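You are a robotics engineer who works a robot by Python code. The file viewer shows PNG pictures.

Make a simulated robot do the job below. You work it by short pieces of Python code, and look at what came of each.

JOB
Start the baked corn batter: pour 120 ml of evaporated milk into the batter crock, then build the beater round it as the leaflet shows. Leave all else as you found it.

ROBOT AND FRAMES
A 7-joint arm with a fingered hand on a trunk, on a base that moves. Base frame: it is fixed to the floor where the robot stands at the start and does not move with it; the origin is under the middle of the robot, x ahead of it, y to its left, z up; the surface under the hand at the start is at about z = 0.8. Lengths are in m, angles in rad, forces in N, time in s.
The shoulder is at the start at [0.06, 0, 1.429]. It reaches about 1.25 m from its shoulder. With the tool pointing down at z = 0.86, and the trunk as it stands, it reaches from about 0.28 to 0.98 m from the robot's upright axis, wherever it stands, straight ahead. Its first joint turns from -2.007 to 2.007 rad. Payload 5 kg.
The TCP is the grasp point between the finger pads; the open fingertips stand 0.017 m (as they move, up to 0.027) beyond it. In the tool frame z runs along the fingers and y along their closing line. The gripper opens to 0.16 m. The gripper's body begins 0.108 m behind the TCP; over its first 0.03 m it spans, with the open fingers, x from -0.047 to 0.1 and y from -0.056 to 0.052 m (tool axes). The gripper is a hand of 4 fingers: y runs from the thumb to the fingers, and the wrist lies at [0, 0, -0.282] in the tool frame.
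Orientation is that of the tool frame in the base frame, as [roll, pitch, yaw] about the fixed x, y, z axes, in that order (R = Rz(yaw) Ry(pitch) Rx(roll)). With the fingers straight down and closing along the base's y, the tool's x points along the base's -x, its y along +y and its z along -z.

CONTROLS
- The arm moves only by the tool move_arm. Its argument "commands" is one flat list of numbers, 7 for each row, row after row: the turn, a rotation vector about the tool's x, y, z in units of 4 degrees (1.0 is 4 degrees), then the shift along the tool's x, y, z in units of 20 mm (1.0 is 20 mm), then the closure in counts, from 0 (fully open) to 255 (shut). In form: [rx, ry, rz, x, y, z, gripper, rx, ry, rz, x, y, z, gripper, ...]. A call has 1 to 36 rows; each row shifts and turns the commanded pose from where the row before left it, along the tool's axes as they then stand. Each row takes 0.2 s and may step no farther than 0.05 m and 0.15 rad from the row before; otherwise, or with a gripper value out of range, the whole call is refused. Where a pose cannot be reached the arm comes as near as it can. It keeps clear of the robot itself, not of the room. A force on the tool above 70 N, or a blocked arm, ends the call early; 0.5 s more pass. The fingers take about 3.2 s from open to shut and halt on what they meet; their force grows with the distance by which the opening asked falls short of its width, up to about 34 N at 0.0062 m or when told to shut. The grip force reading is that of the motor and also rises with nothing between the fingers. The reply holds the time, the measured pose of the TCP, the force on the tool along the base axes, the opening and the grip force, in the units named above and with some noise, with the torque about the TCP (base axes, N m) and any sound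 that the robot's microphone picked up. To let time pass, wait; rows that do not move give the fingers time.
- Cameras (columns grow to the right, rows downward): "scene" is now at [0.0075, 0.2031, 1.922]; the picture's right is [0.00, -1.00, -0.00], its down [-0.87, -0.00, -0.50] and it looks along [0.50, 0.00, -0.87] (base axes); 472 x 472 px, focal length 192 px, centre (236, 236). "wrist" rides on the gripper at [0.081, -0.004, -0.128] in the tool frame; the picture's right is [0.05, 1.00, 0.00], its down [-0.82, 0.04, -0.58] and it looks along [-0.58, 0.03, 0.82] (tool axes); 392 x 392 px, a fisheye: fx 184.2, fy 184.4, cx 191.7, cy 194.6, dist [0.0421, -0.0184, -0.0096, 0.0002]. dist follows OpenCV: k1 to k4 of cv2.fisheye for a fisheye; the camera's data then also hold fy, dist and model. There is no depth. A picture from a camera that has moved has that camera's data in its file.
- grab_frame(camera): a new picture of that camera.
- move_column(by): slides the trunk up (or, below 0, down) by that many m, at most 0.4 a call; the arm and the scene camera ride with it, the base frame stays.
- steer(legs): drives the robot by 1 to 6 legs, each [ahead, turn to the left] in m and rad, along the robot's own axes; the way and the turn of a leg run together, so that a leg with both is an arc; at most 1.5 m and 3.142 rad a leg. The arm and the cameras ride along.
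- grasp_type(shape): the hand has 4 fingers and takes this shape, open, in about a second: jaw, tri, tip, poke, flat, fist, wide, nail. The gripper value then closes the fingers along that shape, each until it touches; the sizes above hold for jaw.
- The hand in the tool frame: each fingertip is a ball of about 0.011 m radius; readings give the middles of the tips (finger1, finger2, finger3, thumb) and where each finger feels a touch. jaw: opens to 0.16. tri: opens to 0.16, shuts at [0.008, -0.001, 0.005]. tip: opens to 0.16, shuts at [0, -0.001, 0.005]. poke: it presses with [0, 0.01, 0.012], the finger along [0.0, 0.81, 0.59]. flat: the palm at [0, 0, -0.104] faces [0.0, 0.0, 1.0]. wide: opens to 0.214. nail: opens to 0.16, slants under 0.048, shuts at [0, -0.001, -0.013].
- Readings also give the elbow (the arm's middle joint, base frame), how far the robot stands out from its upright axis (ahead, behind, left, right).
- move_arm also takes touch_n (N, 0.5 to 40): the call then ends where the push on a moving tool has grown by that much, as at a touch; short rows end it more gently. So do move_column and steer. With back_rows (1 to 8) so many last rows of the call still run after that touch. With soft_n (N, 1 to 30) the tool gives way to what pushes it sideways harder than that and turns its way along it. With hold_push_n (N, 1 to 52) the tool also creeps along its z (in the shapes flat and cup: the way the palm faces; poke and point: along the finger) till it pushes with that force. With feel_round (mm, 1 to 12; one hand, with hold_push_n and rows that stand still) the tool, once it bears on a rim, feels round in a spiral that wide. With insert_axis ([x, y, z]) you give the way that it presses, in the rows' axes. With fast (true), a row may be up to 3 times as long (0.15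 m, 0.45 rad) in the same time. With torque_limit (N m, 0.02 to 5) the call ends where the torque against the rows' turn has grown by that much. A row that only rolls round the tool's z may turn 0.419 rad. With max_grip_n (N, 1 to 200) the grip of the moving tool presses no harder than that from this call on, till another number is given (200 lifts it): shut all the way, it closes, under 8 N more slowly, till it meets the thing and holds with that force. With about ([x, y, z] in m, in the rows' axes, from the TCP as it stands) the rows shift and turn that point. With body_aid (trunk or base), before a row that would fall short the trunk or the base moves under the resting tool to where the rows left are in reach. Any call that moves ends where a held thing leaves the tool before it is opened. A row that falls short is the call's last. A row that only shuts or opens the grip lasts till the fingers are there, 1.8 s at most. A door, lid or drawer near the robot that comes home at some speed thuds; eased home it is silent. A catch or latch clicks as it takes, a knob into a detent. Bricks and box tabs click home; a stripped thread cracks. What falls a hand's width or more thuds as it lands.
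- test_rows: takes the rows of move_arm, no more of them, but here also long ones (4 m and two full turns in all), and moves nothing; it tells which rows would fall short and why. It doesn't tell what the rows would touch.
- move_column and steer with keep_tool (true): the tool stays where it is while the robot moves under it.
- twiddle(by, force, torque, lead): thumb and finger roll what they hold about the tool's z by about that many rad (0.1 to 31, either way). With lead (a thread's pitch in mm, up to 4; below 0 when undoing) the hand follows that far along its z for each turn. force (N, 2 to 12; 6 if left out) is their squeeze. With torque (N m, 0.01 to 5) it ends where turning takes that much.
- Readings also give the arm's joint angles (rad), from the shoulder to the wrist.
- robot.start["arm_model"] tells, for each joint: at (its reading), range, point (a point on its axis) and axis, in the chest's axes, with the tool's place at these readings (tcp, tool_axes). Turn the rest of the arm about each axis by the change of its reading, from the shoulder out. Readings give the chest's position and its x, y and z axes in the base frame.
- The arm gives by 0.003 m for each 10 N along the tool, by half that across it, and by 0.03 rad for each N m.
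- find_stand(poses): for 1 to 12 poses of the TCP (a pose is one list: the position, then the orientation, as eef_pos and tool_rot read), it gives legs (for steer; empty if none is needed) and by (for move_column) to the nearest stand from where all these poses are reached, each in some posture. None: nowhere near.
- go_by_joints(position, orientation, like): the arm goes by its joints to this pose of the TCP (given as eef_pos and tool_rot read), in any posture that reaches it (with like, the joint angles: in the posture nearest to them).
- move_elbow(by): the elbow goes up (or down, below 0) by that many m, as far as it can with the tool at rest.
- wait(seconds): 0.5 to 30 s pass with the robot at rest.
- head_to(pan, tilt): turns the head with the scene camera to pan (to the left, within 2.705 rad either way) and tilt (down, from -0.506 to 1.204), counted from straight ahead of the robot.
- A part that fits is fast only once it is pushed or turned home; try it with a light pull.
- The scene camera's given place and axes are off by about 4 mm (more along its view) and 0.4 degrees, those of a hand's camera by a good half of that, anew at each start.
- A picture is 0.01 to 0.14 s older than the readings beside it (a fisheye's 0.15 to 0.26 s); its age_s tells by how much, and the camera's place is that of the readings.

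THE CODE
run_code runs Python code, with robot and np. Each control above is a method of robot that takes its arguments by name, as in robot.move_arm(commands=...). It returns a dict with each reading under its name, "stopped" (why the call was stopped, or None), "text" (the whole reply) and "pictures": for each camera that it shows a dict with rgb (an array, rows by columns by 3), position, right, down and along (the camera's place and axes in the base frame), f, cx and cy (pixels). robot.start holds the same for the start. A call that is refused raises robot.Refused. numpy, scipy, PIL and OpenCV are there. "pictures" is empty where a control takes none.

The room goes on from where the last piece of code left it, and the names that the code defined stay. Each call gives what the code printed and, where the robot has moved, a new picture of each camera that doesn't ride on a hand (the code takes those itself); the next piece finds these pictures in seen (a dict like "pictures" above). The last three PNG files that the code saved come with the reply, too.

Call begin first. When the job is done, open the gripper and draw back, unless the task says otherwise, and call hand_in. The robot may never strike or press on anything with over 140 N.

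Request:
begin()

```text
The code runs in /workdir/runs/start0.
time: 0.0
eef_pos: [0.5263, -0.2972, 1.0399]
tool_rot: [-3.141, 0.001, -3.141]
wrist_force: [0.4, 1.3, -0.6]
moment: [0.0, 0.02, 0.01]
gripper_width: 0.16
gripper_force: 0.0
shape: jaw
fingertips: [[0.0297, 0.0896, 0.0072], [0.0001, 0.091, 0.0078], [-0.0306, 0.0903, 0.007], [0.0002, -0.0911, 0.0038]]
joint angles: [0.66, 0.785, 0.11, 2.077, -0.272, 0.291, -1.894]
elbow: [0.3644, -0.2307, 1.7497]
trunk travel left (down, up): [-0.784, 0.206]
robot x, y, heading: [0.0023, -0.001, -0.002]
stands out: [0.588, 0.31, 0.35, 0.405]
chest position: [0.0011, 0.0005, 1.4278]
chest axes: [[1.0, 0.0, -0.0001], [0.0, 1.0, 0.0001], [0.0001, -0.0001, 1.0]]
head pan, tilt: [0.002, 1.045]
at 0 s; pictures: scene
```

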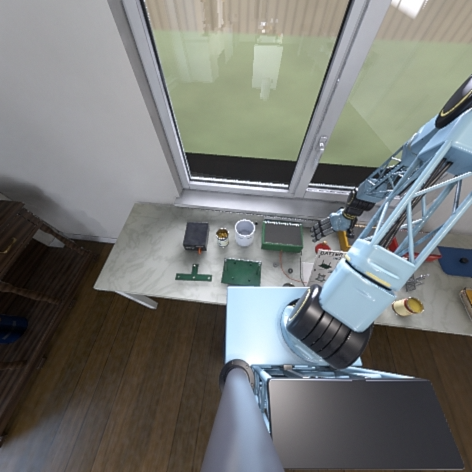

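```python
from PIL import Image
import numpy as np, cv2, json
print(robot.start.keys())
print(robot.start['arm_model'])
def save(p,name,scale=2,crop=None):
    im=p['rgb']
    if crop: im=im[crop[1]:crop[3],crop[0]:crop[2]]
    Image.fromarray(np.ascontiguousarray(im)).resize((int(im.shape[1]*scale),int(im.shape[0]*scale)),Image.LANCZOS).save(name)
p=robot.start['pictures']['scene']
print({k:v for k,v in p.items() if k!='rgb'})
save(p,'a.png',4,(160,170,472,350))
r=robot.grab_frame(camera='wrist')
print(r['text'])
w=r['pictures']['wrist']
print({k:v for k,v in w.items() if k!='rgb'})
save(w,'b.png',2.5)
```

```text
dict_keys(['stopped', 'text', 'time', 'eef_pos', 'tool_rot', 'wrist_force', 'moment', 'gripper_width', 'gripper_force', 'shape', 'fingertips', 'joint angles', 'elbow', 'trunk travel left (down, up)', 'robot x, y, heading', 'stands out', 'chest position', 'chest axes', 'head pan, tilt', 'pictures', 'arm_model'])
{'at': [0.66008, 0.78627, 0.10926, 2.07642, -0.27157, 0.29217, -1.89298], 'range': [[-1.95477, 1.95477], [-0.31416, 2.70526], [-2.56563, 2.56563], [0.03491, 2.56563], [-2.86234, 2.86234], [-2.00713, 2.00713], [-3.00197, 3.00197]], 'point': [[0.0599, 0.0001, -0.0999], [0.0599, 0.0001, 0.0001], [0.1436, -0.0649, 0.1059], [0.3658, -0.2314, 0.3224], [0.4402, -0.2685, 0.1932], [0.5258, -0.2971, -0.1068], [0.5258, -0.2971, -0.1768]], 'axis': [[0.0001, -0.0001, -1.0], [0.6132, 0.7899, 0.0], [0.5589, -0.4339, 0.7066], [0.5487, 0.8325, 0.0772], [0.2732, -0.0913, -0.9576], [0.3167, 0.9485, -0.0001], [0.0, -0.0001, -1.0]], 'slides': [False, False, False, False, False, False, False], 'tcp': [0.5258, -0.2971, -0.3886], 'tool_axes': [[-1.0, 0.0, 0.0], [0.0, 1.0, -0.0001], [0.0, -0.0001, -1.0]]}
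{'position': array([0.0075, 0.2031, 1.922 ]), 'right': array([ 1.5e-03, -1.0e+00, -1.0e-04]), 'down': array([-0.8656, -0.0013, -0.5008]), 'along': array([ 5.008e-01,  8.000e-04, -8.656e-01]), 'f': 192.3, 'cx': 236.0, 'cy': 236.0, 'age_s': 0.026}
taken
{'position': array([ 0.4453, -0.3007,  1.1675]), 'right': array([-5.160e-02,  9.987e-01, -6.000e-04]), 'down': array([0.8154, 0.0425, 0.5774]), 'along': array([ 0.5766,  0.0293, -0.8165]), 'f': 184.2, 'cx': 191.7, 'cy': 194.6, 'fy': 184.4, 'dist': array([ 0.0421, -0.0184, -0.0096,  0.0002]), 'model': 'fisheye', 'age_s': 0.201}
at 0 s; pictures: a.png, b.png
```

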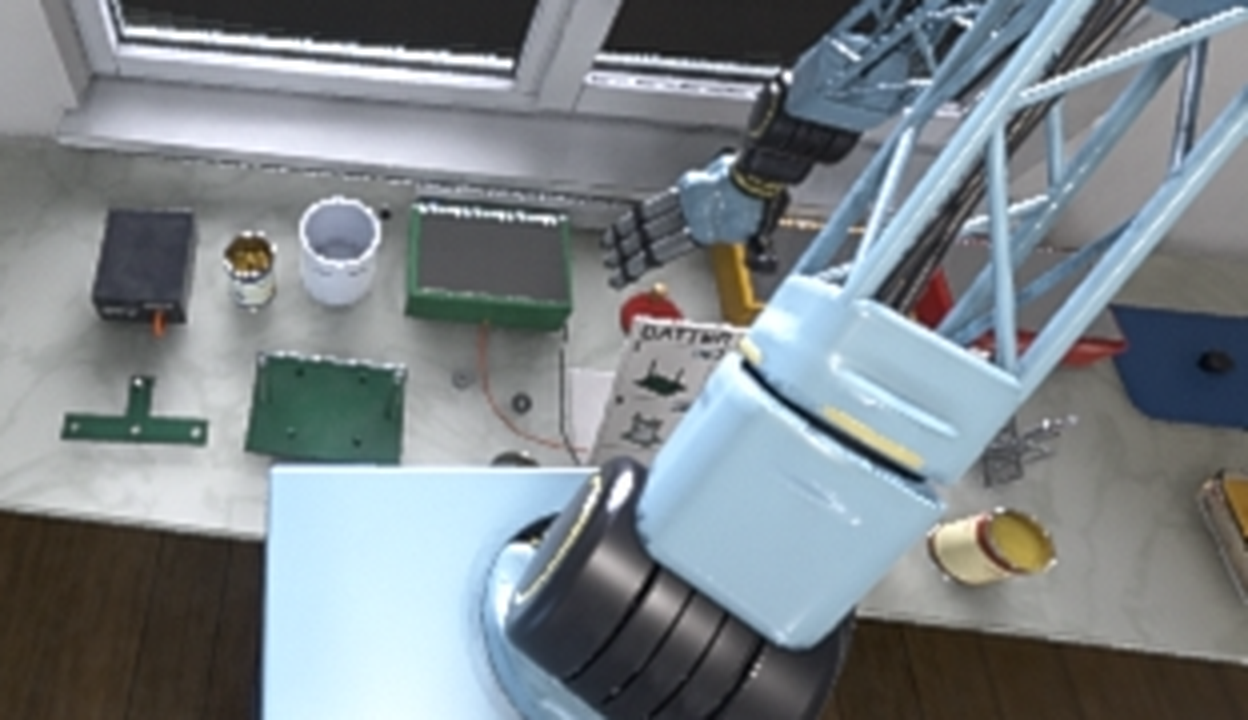

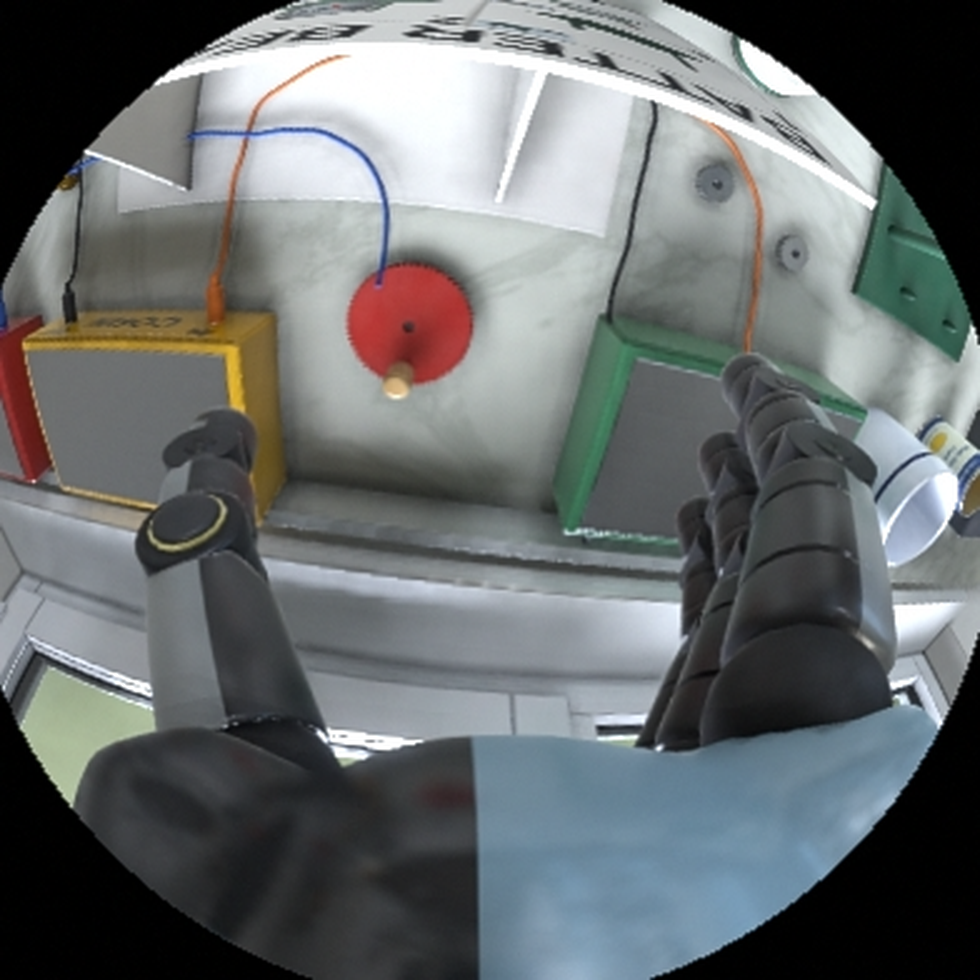

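```python
from scipy.spatial.transform import Rotation as Rot
import time, pickle
S={'r':robot.start,'grip':0}
def upd(r):
    if 'eef_pos' in r: S['r']=r
    return r
def pose():
    r=S['r']; return np.array(r['eef_pos'],float), Rot.from_euler('xyz',r['tool_rot']).as_matrix()
def brief(r):
    keys=['time','eef_pos','tool_rot','wrist_force','moment','gripper_width','gripper_force','stopped']
    print(' | '.join(f"{k}:{r.get(k)}" for k in keys))
    extra=[l for l in r['text'].split('\n') if not any(l.startswith(k) for k in ['time','eef_pos','tool_rot','wrist_force','moment','gripper_width','gripper_force','shape','fingertips','joint angles','elbow','trunk travel','robot x','stands out','chest','head pan'])]
    if extra: print('   ',extra)
def mkrows(p0,R0,p1,R1,g,step=0.04,rstep=0.12,n=None):
    rv=Rot.from_matrix(R0.T@R1).as_rotvec()
    if n is None: n=int(max(1,np.ceil(np.linalg.norm(p1-p0)/step),np.ceil(np.linalg.norm(rv)/rstep)))
    rows=[];R=R0.copy()
    for i in range(n):
        d=R.T@((p1-p0)/n)
        rows.append(list(rv/n/np.radians(4))+list(d/0.02)+[g])
        R=R@Rot.from_rotvec(rv/n).as_matrix()
    return rows
def flat(rows): return [float(x) for r in rows for x in r]
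def goto(p=None,R=None,g=None,step=0.04,rstep=0.12,quiet=False,n=None,**kw):
    p0,R0=pose()
    if p is None:p=p0
    if R is None:R=R0
    if g is None:g=S['grip']
    S['grip']=g
    rows=mkrows(p0,R0,np.array(p,float),R,g,step,rstep,n)
    for i in range(0,len(rows),36):
        r=upd(robot.move_arm(commands=flat(rows[i:i+36]),**kw))
        if r['stopped']: break
    if not quiet: brief(r)
    return r
def test(p,R=None):
    p0,R0=pose()
    if R is None:R=R0
    rows=mkrows(p0,R0,np.array(p,float),R,S['grip'],0.1,0.3)
    r=robot.test_rows(commands=flat(rows)); print(r['text']); return r
Rdown=np.array([[-1,0,0],[0,1,0],[0,0,-1.]])
def Rz(a): return Rot.from_euler('z',a,degrees=True).as_matrix()
def Ry(a): return Rot.from_euler('y',a,degrees=True).as_matrix()
def Rx(a): return Rot.from_euler('x',a,degrees=True).as_matrix()
PICS={}
def grab(cam='wrist',name=None):
    r=robot.grab_frame(camera=cam); p=r['pictures'][cam]
    if name: PICS[name]=p
    return p
def ray(p,u,v):
    if p.get('model')=='fisheye':
        x=(u-p['cx'])/p['f'];y=(v-p['cy'])/p['fy'];td=np.hypot(x,y);th=td;k=p['dist']
        for _ in range(20):
            f=th*(1+k[0]*th**2+k[1]*th**4+k[2]*th**6+k[3]*th**8)-td
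            df=1+3*k[0]*th**2+5*k[1]*th**4+7*k[2]*th**6+9*k[3]*th**8
            th-=f/df
        s=np.sin(th)/max(td,1e-9);d=np.array([x*s,y*s,np.cos(th)])
    else: d=np.array([(u-p['cx'])/p['f'],(v-p['cy'])/p['f'],1.])
    d=d[0]*p['right']+d[1]*p['down']+d[2]*p['along']
    return d/np.linalg.norm(d)
def hit(p,u,v,z):
    d=ray(p,u,v);return p['position']+d*(z-p['position'][2])/d[2]
def proj(p,P):
    P=np.asarray(P,float);d=P-p['position']
    x=d@p['right'];y=d@p['down'];z=d@p['along']
    if p.get('model')=='fisheye':
        r=np.hypot(x,y);th=np.arctan2(r,z);k=p['dist']
        td=th*(1+k[0]*th**2+k[1]*th**4+k[2]*th**6+k[3]*th**8)
        td=np.where(th>1.45,10,td)
        s=td/np.maximum(r,1e-9)
        return np.stack([p['cx']+p['f']*x*s,p['cy']+p['fy']*y*s],-1)
    return np.stack([p['cx']+p['f']*x/z,p['cy']+p['f']*y/z],-1)
def tri(obs):
    A=np.zeros((3,3));b=np.zeros(3)
    for p,u,v in obs:
        d=ray(p,u,v);M=np.eye(3)-np.outer(d,d);A+=M;b+=M@p['position']
    X=np.linalg.solve(A,b)
    return X,[float(np.linalg.norm(proj(p,X)-[u,v])) for p,u,v in obs]
def warp(p,P):
    uv=proj(p,P).astype(np.float32)
    return cv2.remap(np.ascontiguousarray(p['rgb']),uv[...,0],uv[...,1],cv2.INTER_CUBIC)
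def ortho(p,xr,yr,z,name=None,res=0.0005,grid=0.05):
    # picture: up=+x, left=+y
    xs=np.arange(xr[1],xr[0],-res);ys=np.arange(yr[1],yr[0],-res)
    X,Y=np.meshgrid(xs,ys,indexing='ij');im=warp(p,np.stack([X,Y,np.full_like(X,z)],-1)).copy()
    if grid:
        for x in np.arange(np.ceil(xr[0]/grid)*grid,xr[1],grid):
            i=int(round((xr[1]-x)/res));cv2.line(im,(0,i),(12,i),(255,0,0),1);cv2.putText(im,f'{x:.2f}',(14,i+4),0,0.4,(255,0,0),1)
            for y in np.arange(np.ceil(yr[0]/grid)*grid,yr[1],grid):
                j=int(round((yr[1]-y)/res));cv2.drawMarker(im,(j,i),(255,0,0),0,6,1)
        for y in np.arange(np.ceil(yr[0]/grid)*grid,yr[1],grid):
            j=int(round((yr[1]-y)/res));cv2.line(im,(j,0),(j,12),(255,0,0),1);cv2.putText(im,f'{y:.2f}',(j-15,24),0,0.4,(255,0,0),1)
    if name: Image.fromarray(im).save(name)
    return im
def vcam(p,target,fov=40,size=900,up=(0,0,1)):
    a=np.array(target,float)-p['position'];a/=np.linalg.norm(a)
    r=np.cross(a,up);r/=np.linalg.norm(r);d=np.cross(a,r)
    f=size/2/np.tan(np.radians(fov/2))
    q={'position':p['position'],'right':r,'down':d,'along':a,'f':f,'cx':size/2,'cy':size/2}
    U,V=np.meshgrid(np.arange(size),np.arange(size))
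    P=p['position']+a+((U-size/2)/f)[...,None]*r+((V-size/2)/f)[...,None]*d
    q['rgb']=warp(p,P);return q
def view(p,target,name,fov=40,size=900,up=(0,0,1)):
    q=vcam(p,target,fov,size,up);Image.fromarray(q['rgb']).save(name);return q
PICS['s0']=robot.start['pictures']['scene'];PICS['w0']=w
r=goto([0.526,-0.297,1.2])
r=goto([0.33,-0.297,1.2])
w=grab('wrist','w1');save(w,'a.png',2.5)
```

```text
time:1.5 | eef_pos:[0.5249, -0.2984, 1.2015] | tool_rot:[-3.141, 0.001, -3.141] | wrist_force:[0.8, 0.8, -0.3] | moment:[-0.02, -0.01, 0.0] | gripper_width:0.16 | gripper_force:0.1 | stopped:None
    ["joints allow a turn about the tool's z of: [6.109, -1.92]"]
time:3.0 | eef_pos:[0.3303, -0.2956, 1.1955] | tool_rot:[-3.142, 0.005, -3.14] | wrist_force:[0.4, -0.4, -0.1] | moment:[-0.01, 0.01, 0.02] | gripper_width:0.16 | gripper_force:0.0 | stopped:None
    ["joints allow a turn about the tool's z of: [6.283, -1.745]"]
at 3 s; pictures: scene, a.png
```

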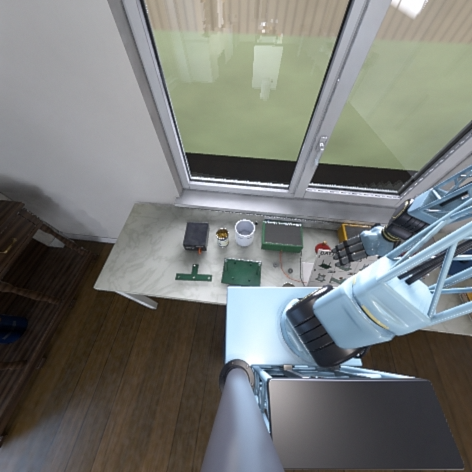

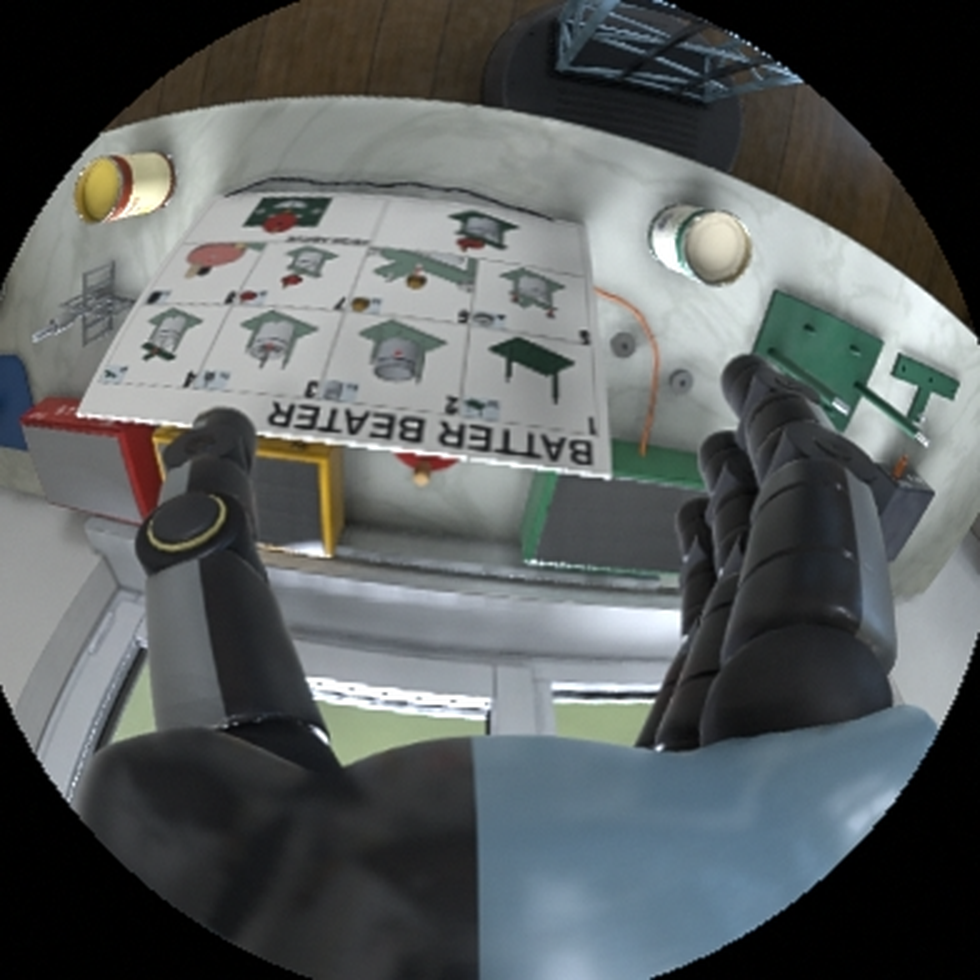

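```python
w0,w1,s0=PICS['w0'],PICS['w1'],PICS['s0']
print(tri([(w1,244,190.4),(w0,350.4,82.8),(s0,160+638/4,170+318/4)]))
print('BL',hit(w1,585/2.5,223/2.5,0.8),'BR',hit(w1,222/2.5,197/2.5,0.8))
print('red gear knob',tri([(w1,422/2.5,477/2.5),(w0,397/2.5,385/2.5),(s0,160+660/4,170+289/4)]))
print('washer',tri([(w1,623/2.5,344/2.5),(w0,715/2.5,182/2.5),(s0,160+521/4,170+403/4)]))
print('washer2',tri([(w1,681/2.5,381/2.5),(w0,792/2.5,253/2.5),(s0,160+462/4,170+379/4)]))
ortho(w1,(0.1,0.7),(-0.9,0.5),0.8,'a.png',res=0.001,grid=0.1)
view(w1,[0.33,-0.3,0.95],'b.png',70,1000)
```

```text
(array([ 0.42186524, -0.20365254,  1.0697297 ]), [2.8799349086506925, 3.7290761630827607, 0.7481115209527258])
BL [ 0.26693397 -0.18540926  0.8       ] BR [ 0.23173731 -0.59640822  0.8       ]
red gear knob (array([ 0.57956594, -0.35618461,  0.85024807]), [1.0656400591850004, 0.5447021729344718, 0.5074554097394294])
washer (array([ 0.4039905 , -0.12353418,  0.81181185]), [1.3603329773844626, 0.2041569566472745, 0.6180668611880965])
washer2 (array([ 0.44288337, -0.03797065,  0.81158098]), [1.3036943295028653, 0.4283821667091659, 0.5366512930112888])
at 3 s; pictures: a.png, b.png
```

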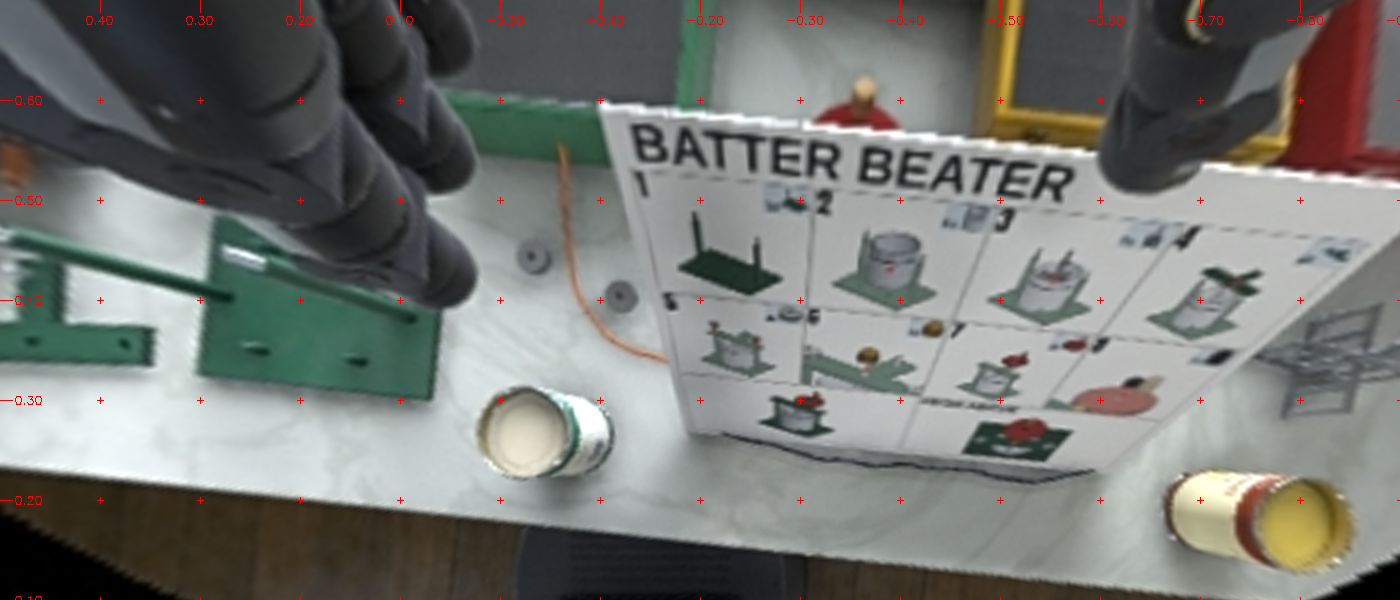

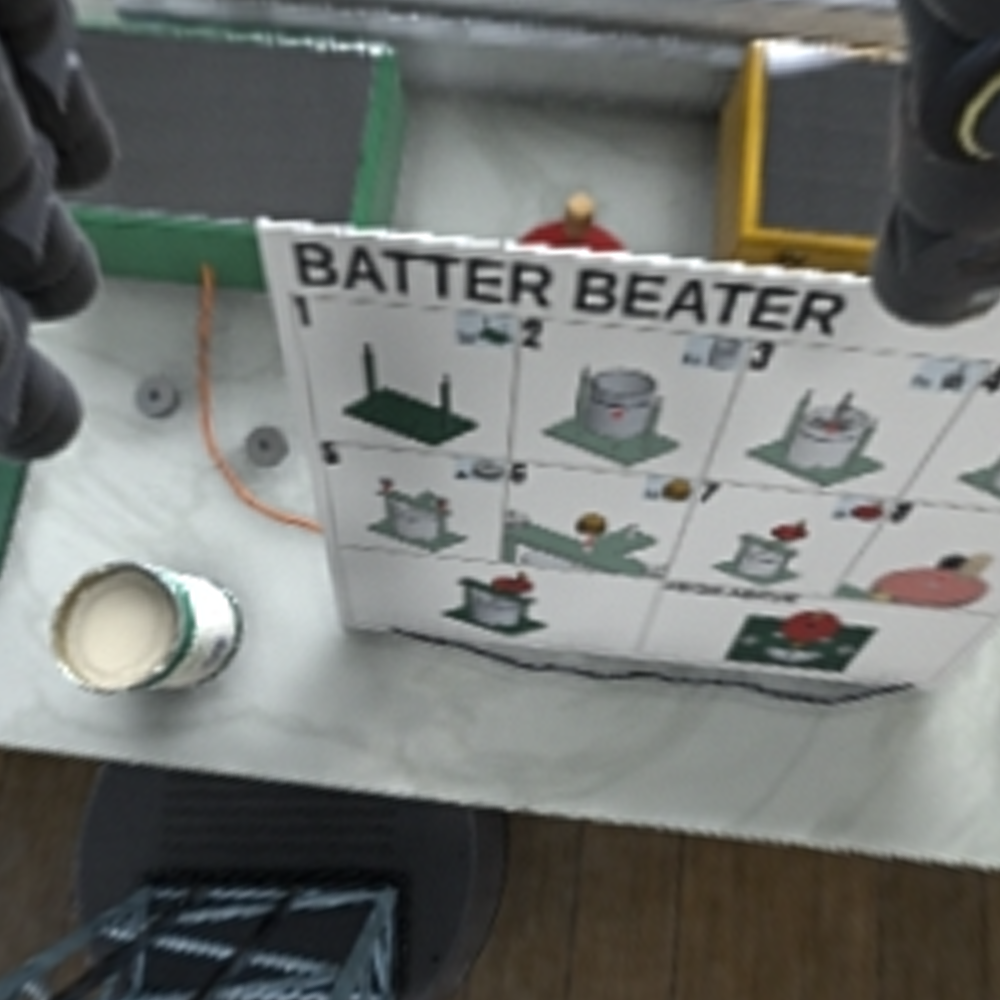

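```python
ims=[]
for pan in (2.6,-2.6,1.3):
    r=upd(robot.head_to(pan=pan,tilt=0.9))
    p=grab('scene');ims.append(p['rgb'])
Image.fromarray(np.hstack(ims)).save('a.png')
r=upd(robot.head_to(pan=0,tilt=1.0));print(r['text'])
```

```text
time: 15.6
eef_pos: [0.3306, -0.2957, 1.1955]
tool_rot: [3.141, -0.001, 3.141]
wrist_force: [0.4, 0.4, 0.6]
moment: [0.02, -0.01, 0.0]
gripper_width: 0.16
gripper_force: 0.1
shape: jaw
fingertips: [[0.0298, 0.0906, 0.0056], [0.0004, 0.09, 0.0059], [-0.0296, 0.0902, 0.0063], [0.0002, -0.0911, 0.0038]]
joint angles: [1.054, 0.318, 0.246, 2.459, -0.206, 0.38, -2.199]
elbow: [0.1662, -0.1641, 1.8902]
trunk travel left (down, up): [-0.784, 0.206]
robot x, y, heading: [0.0023, -0.001, -0.002]
stands out: [0.399, 0.31, 0.35, 0.404]
chest position: [0.0011, 0.0005, 1.4278]
chest axes: [[1.0, 0.0, 0.0], [0.0, 1.0, 0.0001], [0.0, -0.0001, 1.0]]
head pan, tilt: [0.002, 1.0]
at 16 s; pictures: scene, a.png
```

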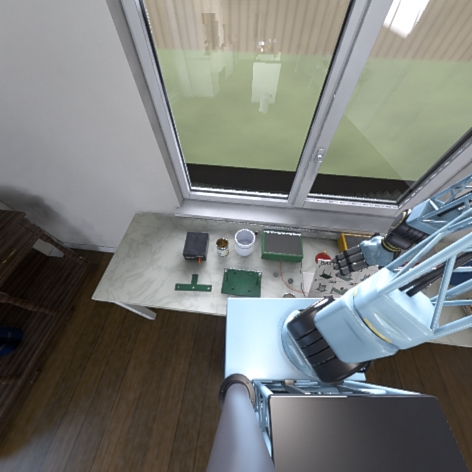

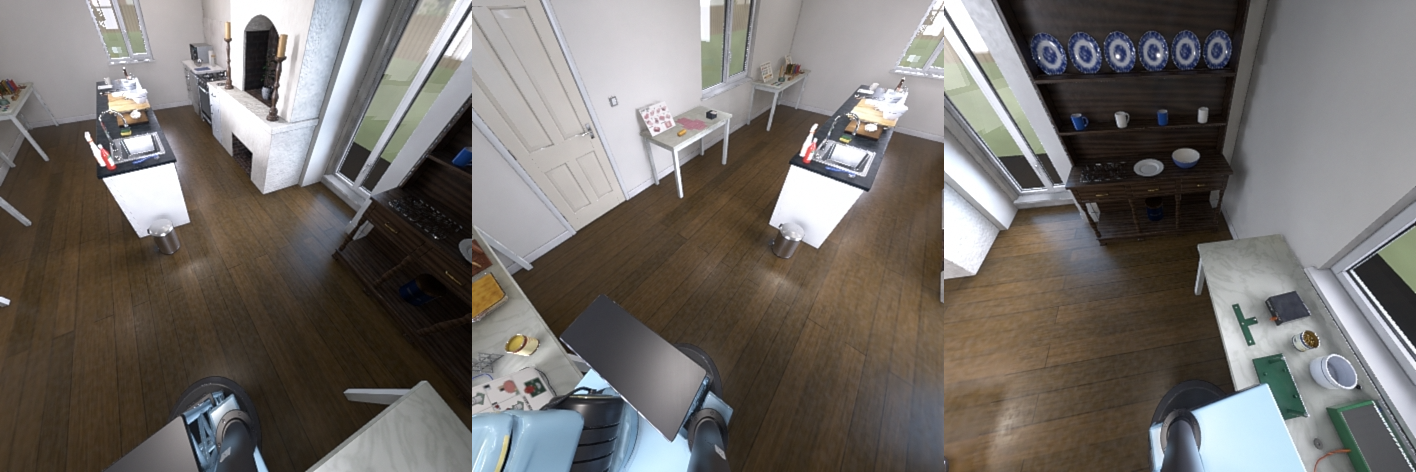

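```python
r=upd(robot.steer(legs=[[-0.4,0]]));print(r['text'])
CAM=np.array([0.081,-0.004,-0.128])
TL=np.array([0.42186524,-0.20365254,1.0697]);BL=np.array([0.267,-0.185,0.805]);BR=np.array([0.232,-0.596,0.805])
eu=(BR-BL)/np.linalg.norm(BR-BL);ev=(TL-BL);ev-=eu*(ev@eu);H=np.linalg.norm(ev);ev/=H;en=np.cross(eu,ev)
print(eu,ev,en,H)
# tool z along -en ; tool x along -ev(ish): camera below
zt=-en if en[0]<0 else en
xt=-ev;yt=np.cross(zt,xt);RL=np.stack([xt,yt,zt],1)
c=BL+eu*0.205+ev*0.17
tp=c-zt*0.25-RL@CAM
print(tp,RL)
test(tp,RL)
```

```text
time: 18.5
eef_pos: [-0.0811, -0.2935, 1.1948]
tool_rot: [-3.141, 0.0, -3.122]
wrist_force: [0.8, -0.1, 1.0]
moment: [-0.03, 0.02, 0.0]
gripper_width: 0.16
gripper_force: 0.1
shape: jaw
fingertips: [[0.0298, 0.0906, 0.0056], [0.0004, 0.09, 0.0059], [-0.0296, 0.0902, 0.0063], [0.0002, -0.0911, 0.0038]]
joint angles: [1.056, 0.318, 0.246, 2.459, -0.206, 0.38, -2.201]
elbow: [-0.248, -0.1648, 1.8903]
trunk travel left (down, up): [-0.784, 0.206]
robot x, y, heading: [-0.4168, -0.0038, 0.024]
stands out: [0.398, 0.31, 0.35, 0.404]
chest position: [-0.4166, -0.0038, 1.429]
chest axes: [[0.9998, 0.0185, 0.0003], [-0.0185, 0.9998, 0.0001], [-0.0003, -0.0001, 1.0]]
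head pan, tilt: [0.002, 1.0]
[-0.08485104 -0.99639365  0.        ] [ 0.50563386 -0.04305884  0.86167298] [-0.85856549  0.07311385  0.50746396] 0.3071931054068297
[ 0.27211405 -0.387163    1.08319052] [[-0.50563386  0.08485104  0.85856549]
 [ 0.04305884  0.99639365 -0.07311385]
 [-0.86167298  0.         -0.50746396]]
every row is in reach
fingertips at the last pose, as now bent (base frame): [[0.27, -0.297, 1.055], [0.285, -0.298, 1.081], [0.301, -0.3, 1.107], [0.268, -0.479, 1.082]]
at 18 s; pictures: scene
```

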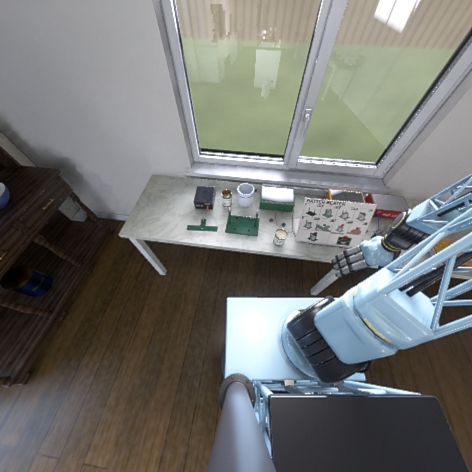

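```python
PICS['s1']=seen['scene']
goto([0.1,-0.38,1.15],RL)
goto(tp,RL)
w=grab('wrist','L0');save(w,'a.png',2.5)
def board(p,name,u=(-0.01,0.43),v=(-0.01,0.32),res=0.0003):
    U,V=np.meshgrid(np.arange(u[0],u[1],res),np.arange(v[1],v[0],-res))
    im=warp(p,BL+U[...,None]*eu+V[...,None]*ev);Image.fromarray(im).save(name);return im
board(w,'b.png');
```

```text
time:20.9 | eef_pos:[0.1007, -0.3801, 1.1512] | tool_rot:[3.135, 1.037, 3.046] | wrist_force:[-0.6, 0.4, 0.2] | moment:[-0.03, 0.0, -0.01] | gripper_width:0.16 | gripper_force:0.0 | stopped:None
    ["joints allow a turn about the tool's z of: [0.0, -2.269]"]
time:22.4 | eef_pos:[0.2704, -0.3841, 1.0845] | tool_rot:[-3.141, 1.044, 3.058] | wrist_force:[0.1, 0.3, 0.4] | moment:[-0.01, -0.02, -0.02] | gripper_width:0.16 | gripper_force:0.1 | stopped:None
    ["joints allow a turn about the tool's z of: [2.793, -2.793]"]
at 22 s; pictures: scene, a.png, b.png
```

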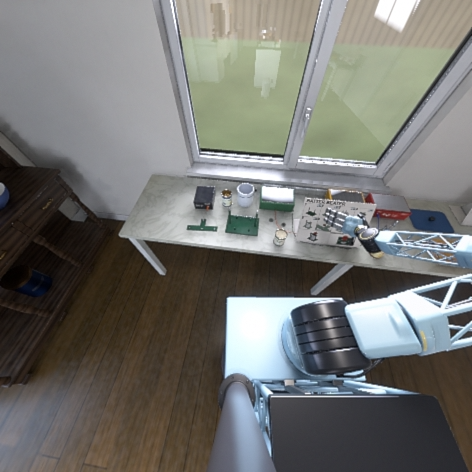

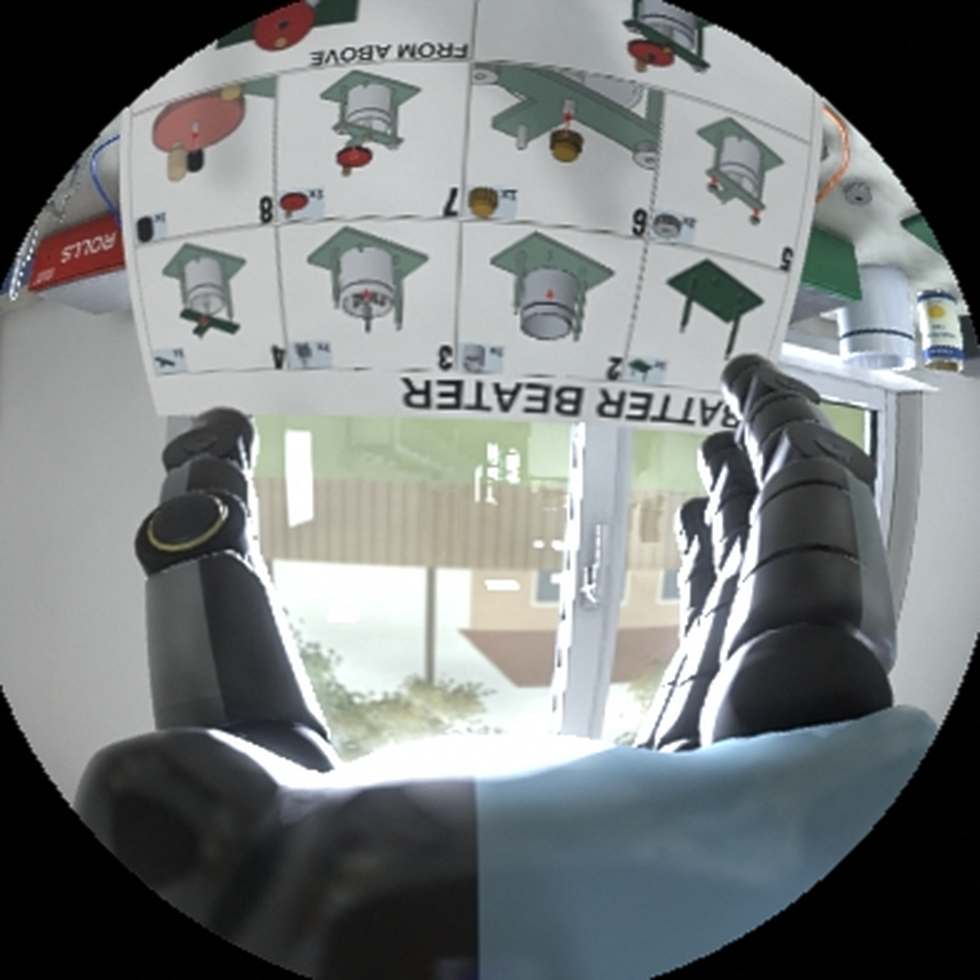

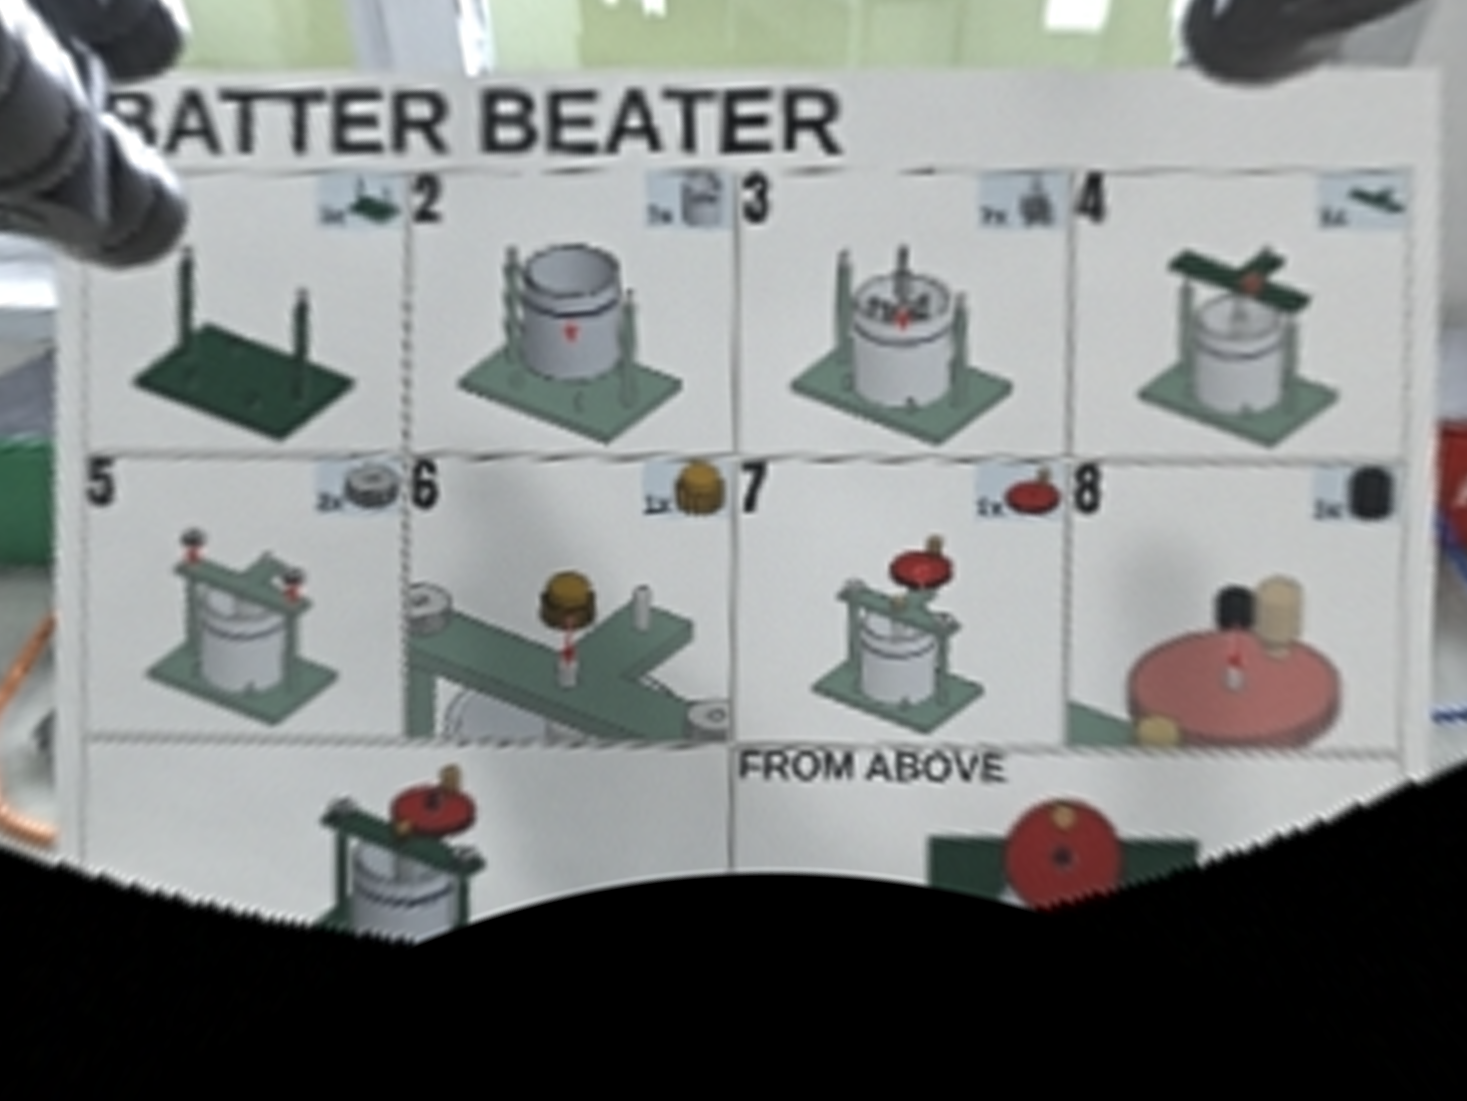

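```python
def lookboard(u,v,d=0.185):
    c=BL+eu*u+ev*v
    goto(c-zt*d-RL@CAM,RL,quiet=True);robot.wait(seconds=0.5)
    return grab('wrist')
ims=[]
for i,(u,v) in enumerate([(0.11,0.18),(0.31,0.18)]):
    w=lookboard(u,v);PICS[f'L{i+1}']=w
    board(w,f'{"ab"[i]}.png',(u-0.11,u+0.11),(0.09,0.275),0.0002)
brief(S['r'])
```

```text
time:25.4 | eef_pos:[0.3242, -0.498, 1.0615] | tool_rot:[3.141, 1.036, 3.061] | wrist_force:[-0.9, -0.3, -0.3] | moment:[-0.02, -0.01, -0.03] | gripper_width:0.16 | gripper_force:0.1 | stopped:None
    ["joints allow a turn about the tool's z of: [3.491, -2.793]"]
at 26 s; pictures: scene, a.png, b.png
```

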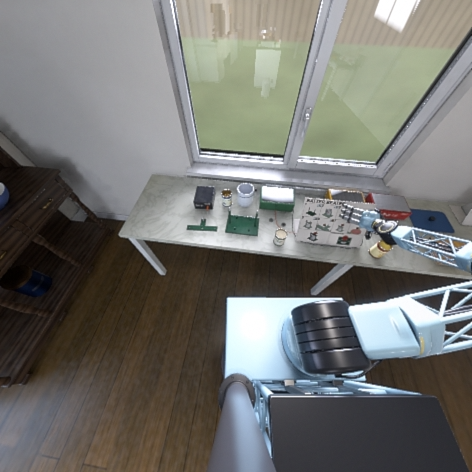

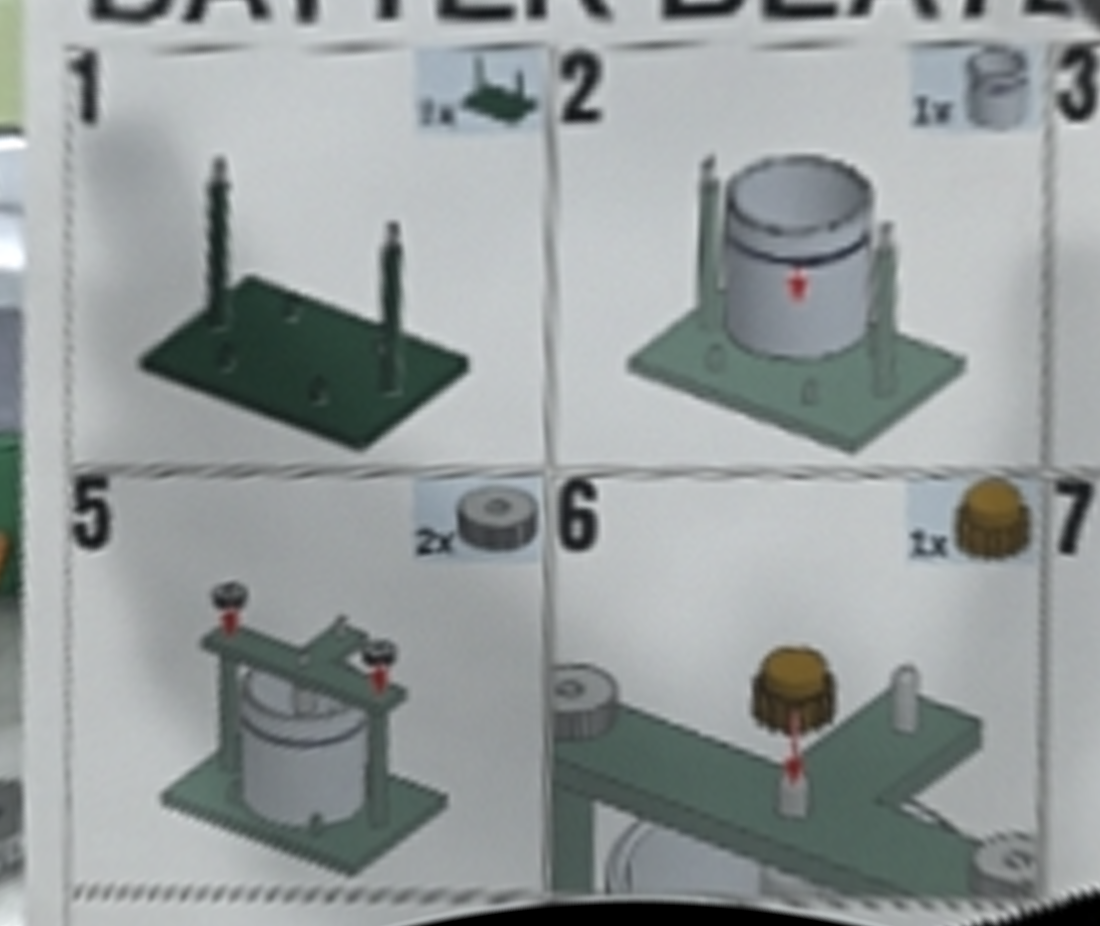

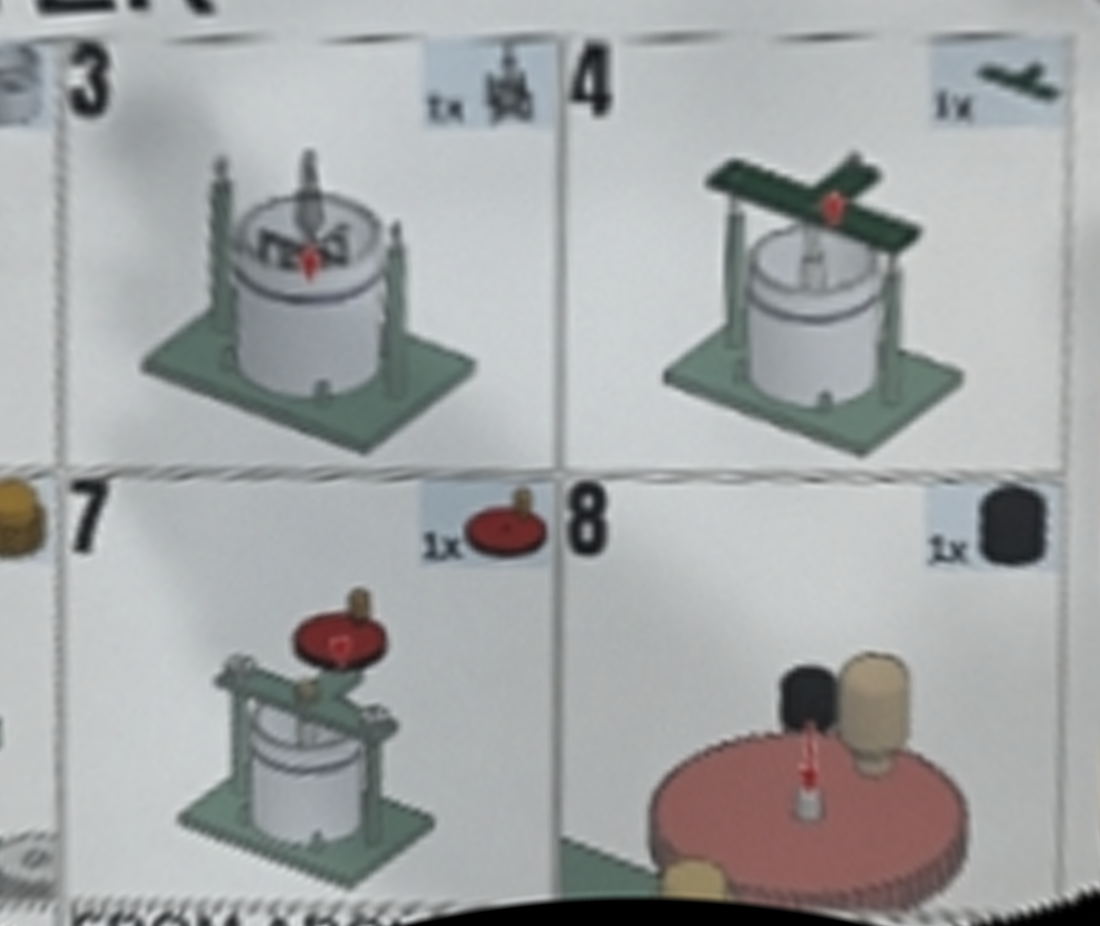

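```python
for i,(u,v) in enumerate([(0.31,0.08),(0.13,0.08)]):
    w=lookboard(u,v,0.19);PICS[f'L{i+3}']=w
    board(w,f'{"ab"[i]}.png',(u-0.12,u+0.12),(-0.01,0.175),0.0002)
brief(S['r'])
```

```text
time:29.6 | eef_pos:[0.2862, -0.3145, 0.979] | tool_rot:[-3.138, 1.038, 3.062] | wrist_force:[0.7, -0.8, 1.4] | moment:[-0.01, -0.02, 0.01] | gripper_width:0.16 | gripper_force:0.0 | stopped:None
    ["joints allow a turn about the tool's z of: [1.745, -2.618]"]
at 30 s; pictures: scene, a.png, b.png
```

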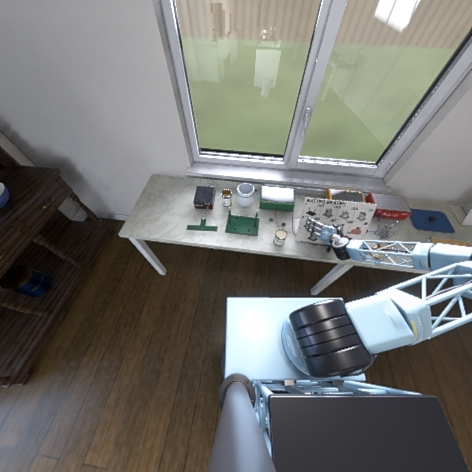

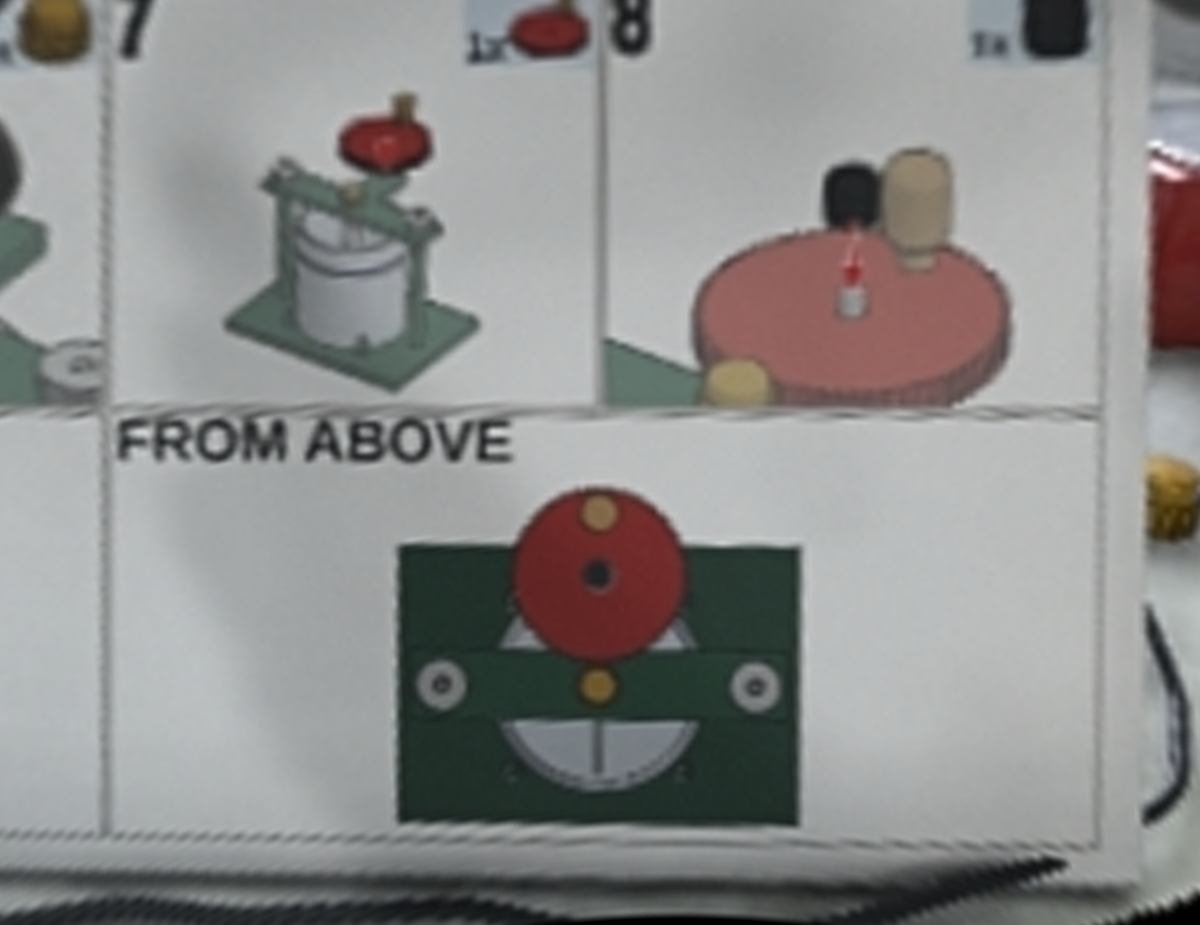

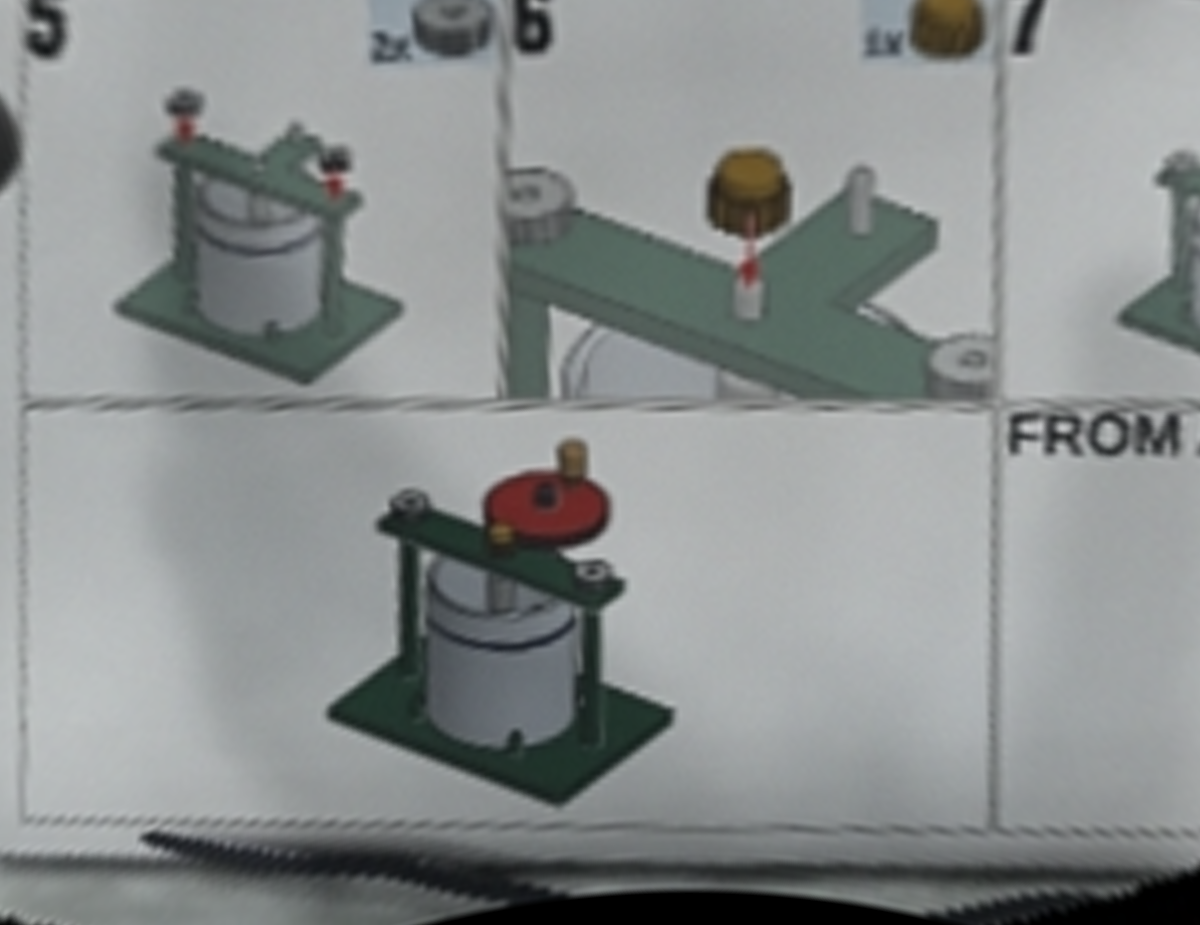

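```python
goto([0.12,-0.31,1.0],RL,quiet=True)
R1=Ry(-50)@Rdown
print(R1)
goto([0.14,-0.07,0.93],R1);robot.wait(seconds=0.5)
w=grab('wrist','c1');save(w,'a.png',2.5)
view(w,[0.27,-0.07,0.86],'b.png',45,900);
```

```text
[[-0.64278761  0.          0.76604444]
 [ 0.          1.          0.        ]
 [-0.76604444  0.         -0.64278761]]
time:34.2 | eef_pos:[0.1413, -0.0704, 0.9267] | tool_rot:[-3.136, 0.876, 3.141] | wrist_force:[0.5, -0.3, -0.5] | moment:[-0.01, 0.01, 0.01] | gripper_width:0.16 | gripper_force:0.0 | stopped:None
    ["joints allow a turn about the tool's z of: [0.873, -2.618]"]
at 35 s; pictures: scene, a.png, b.png
```

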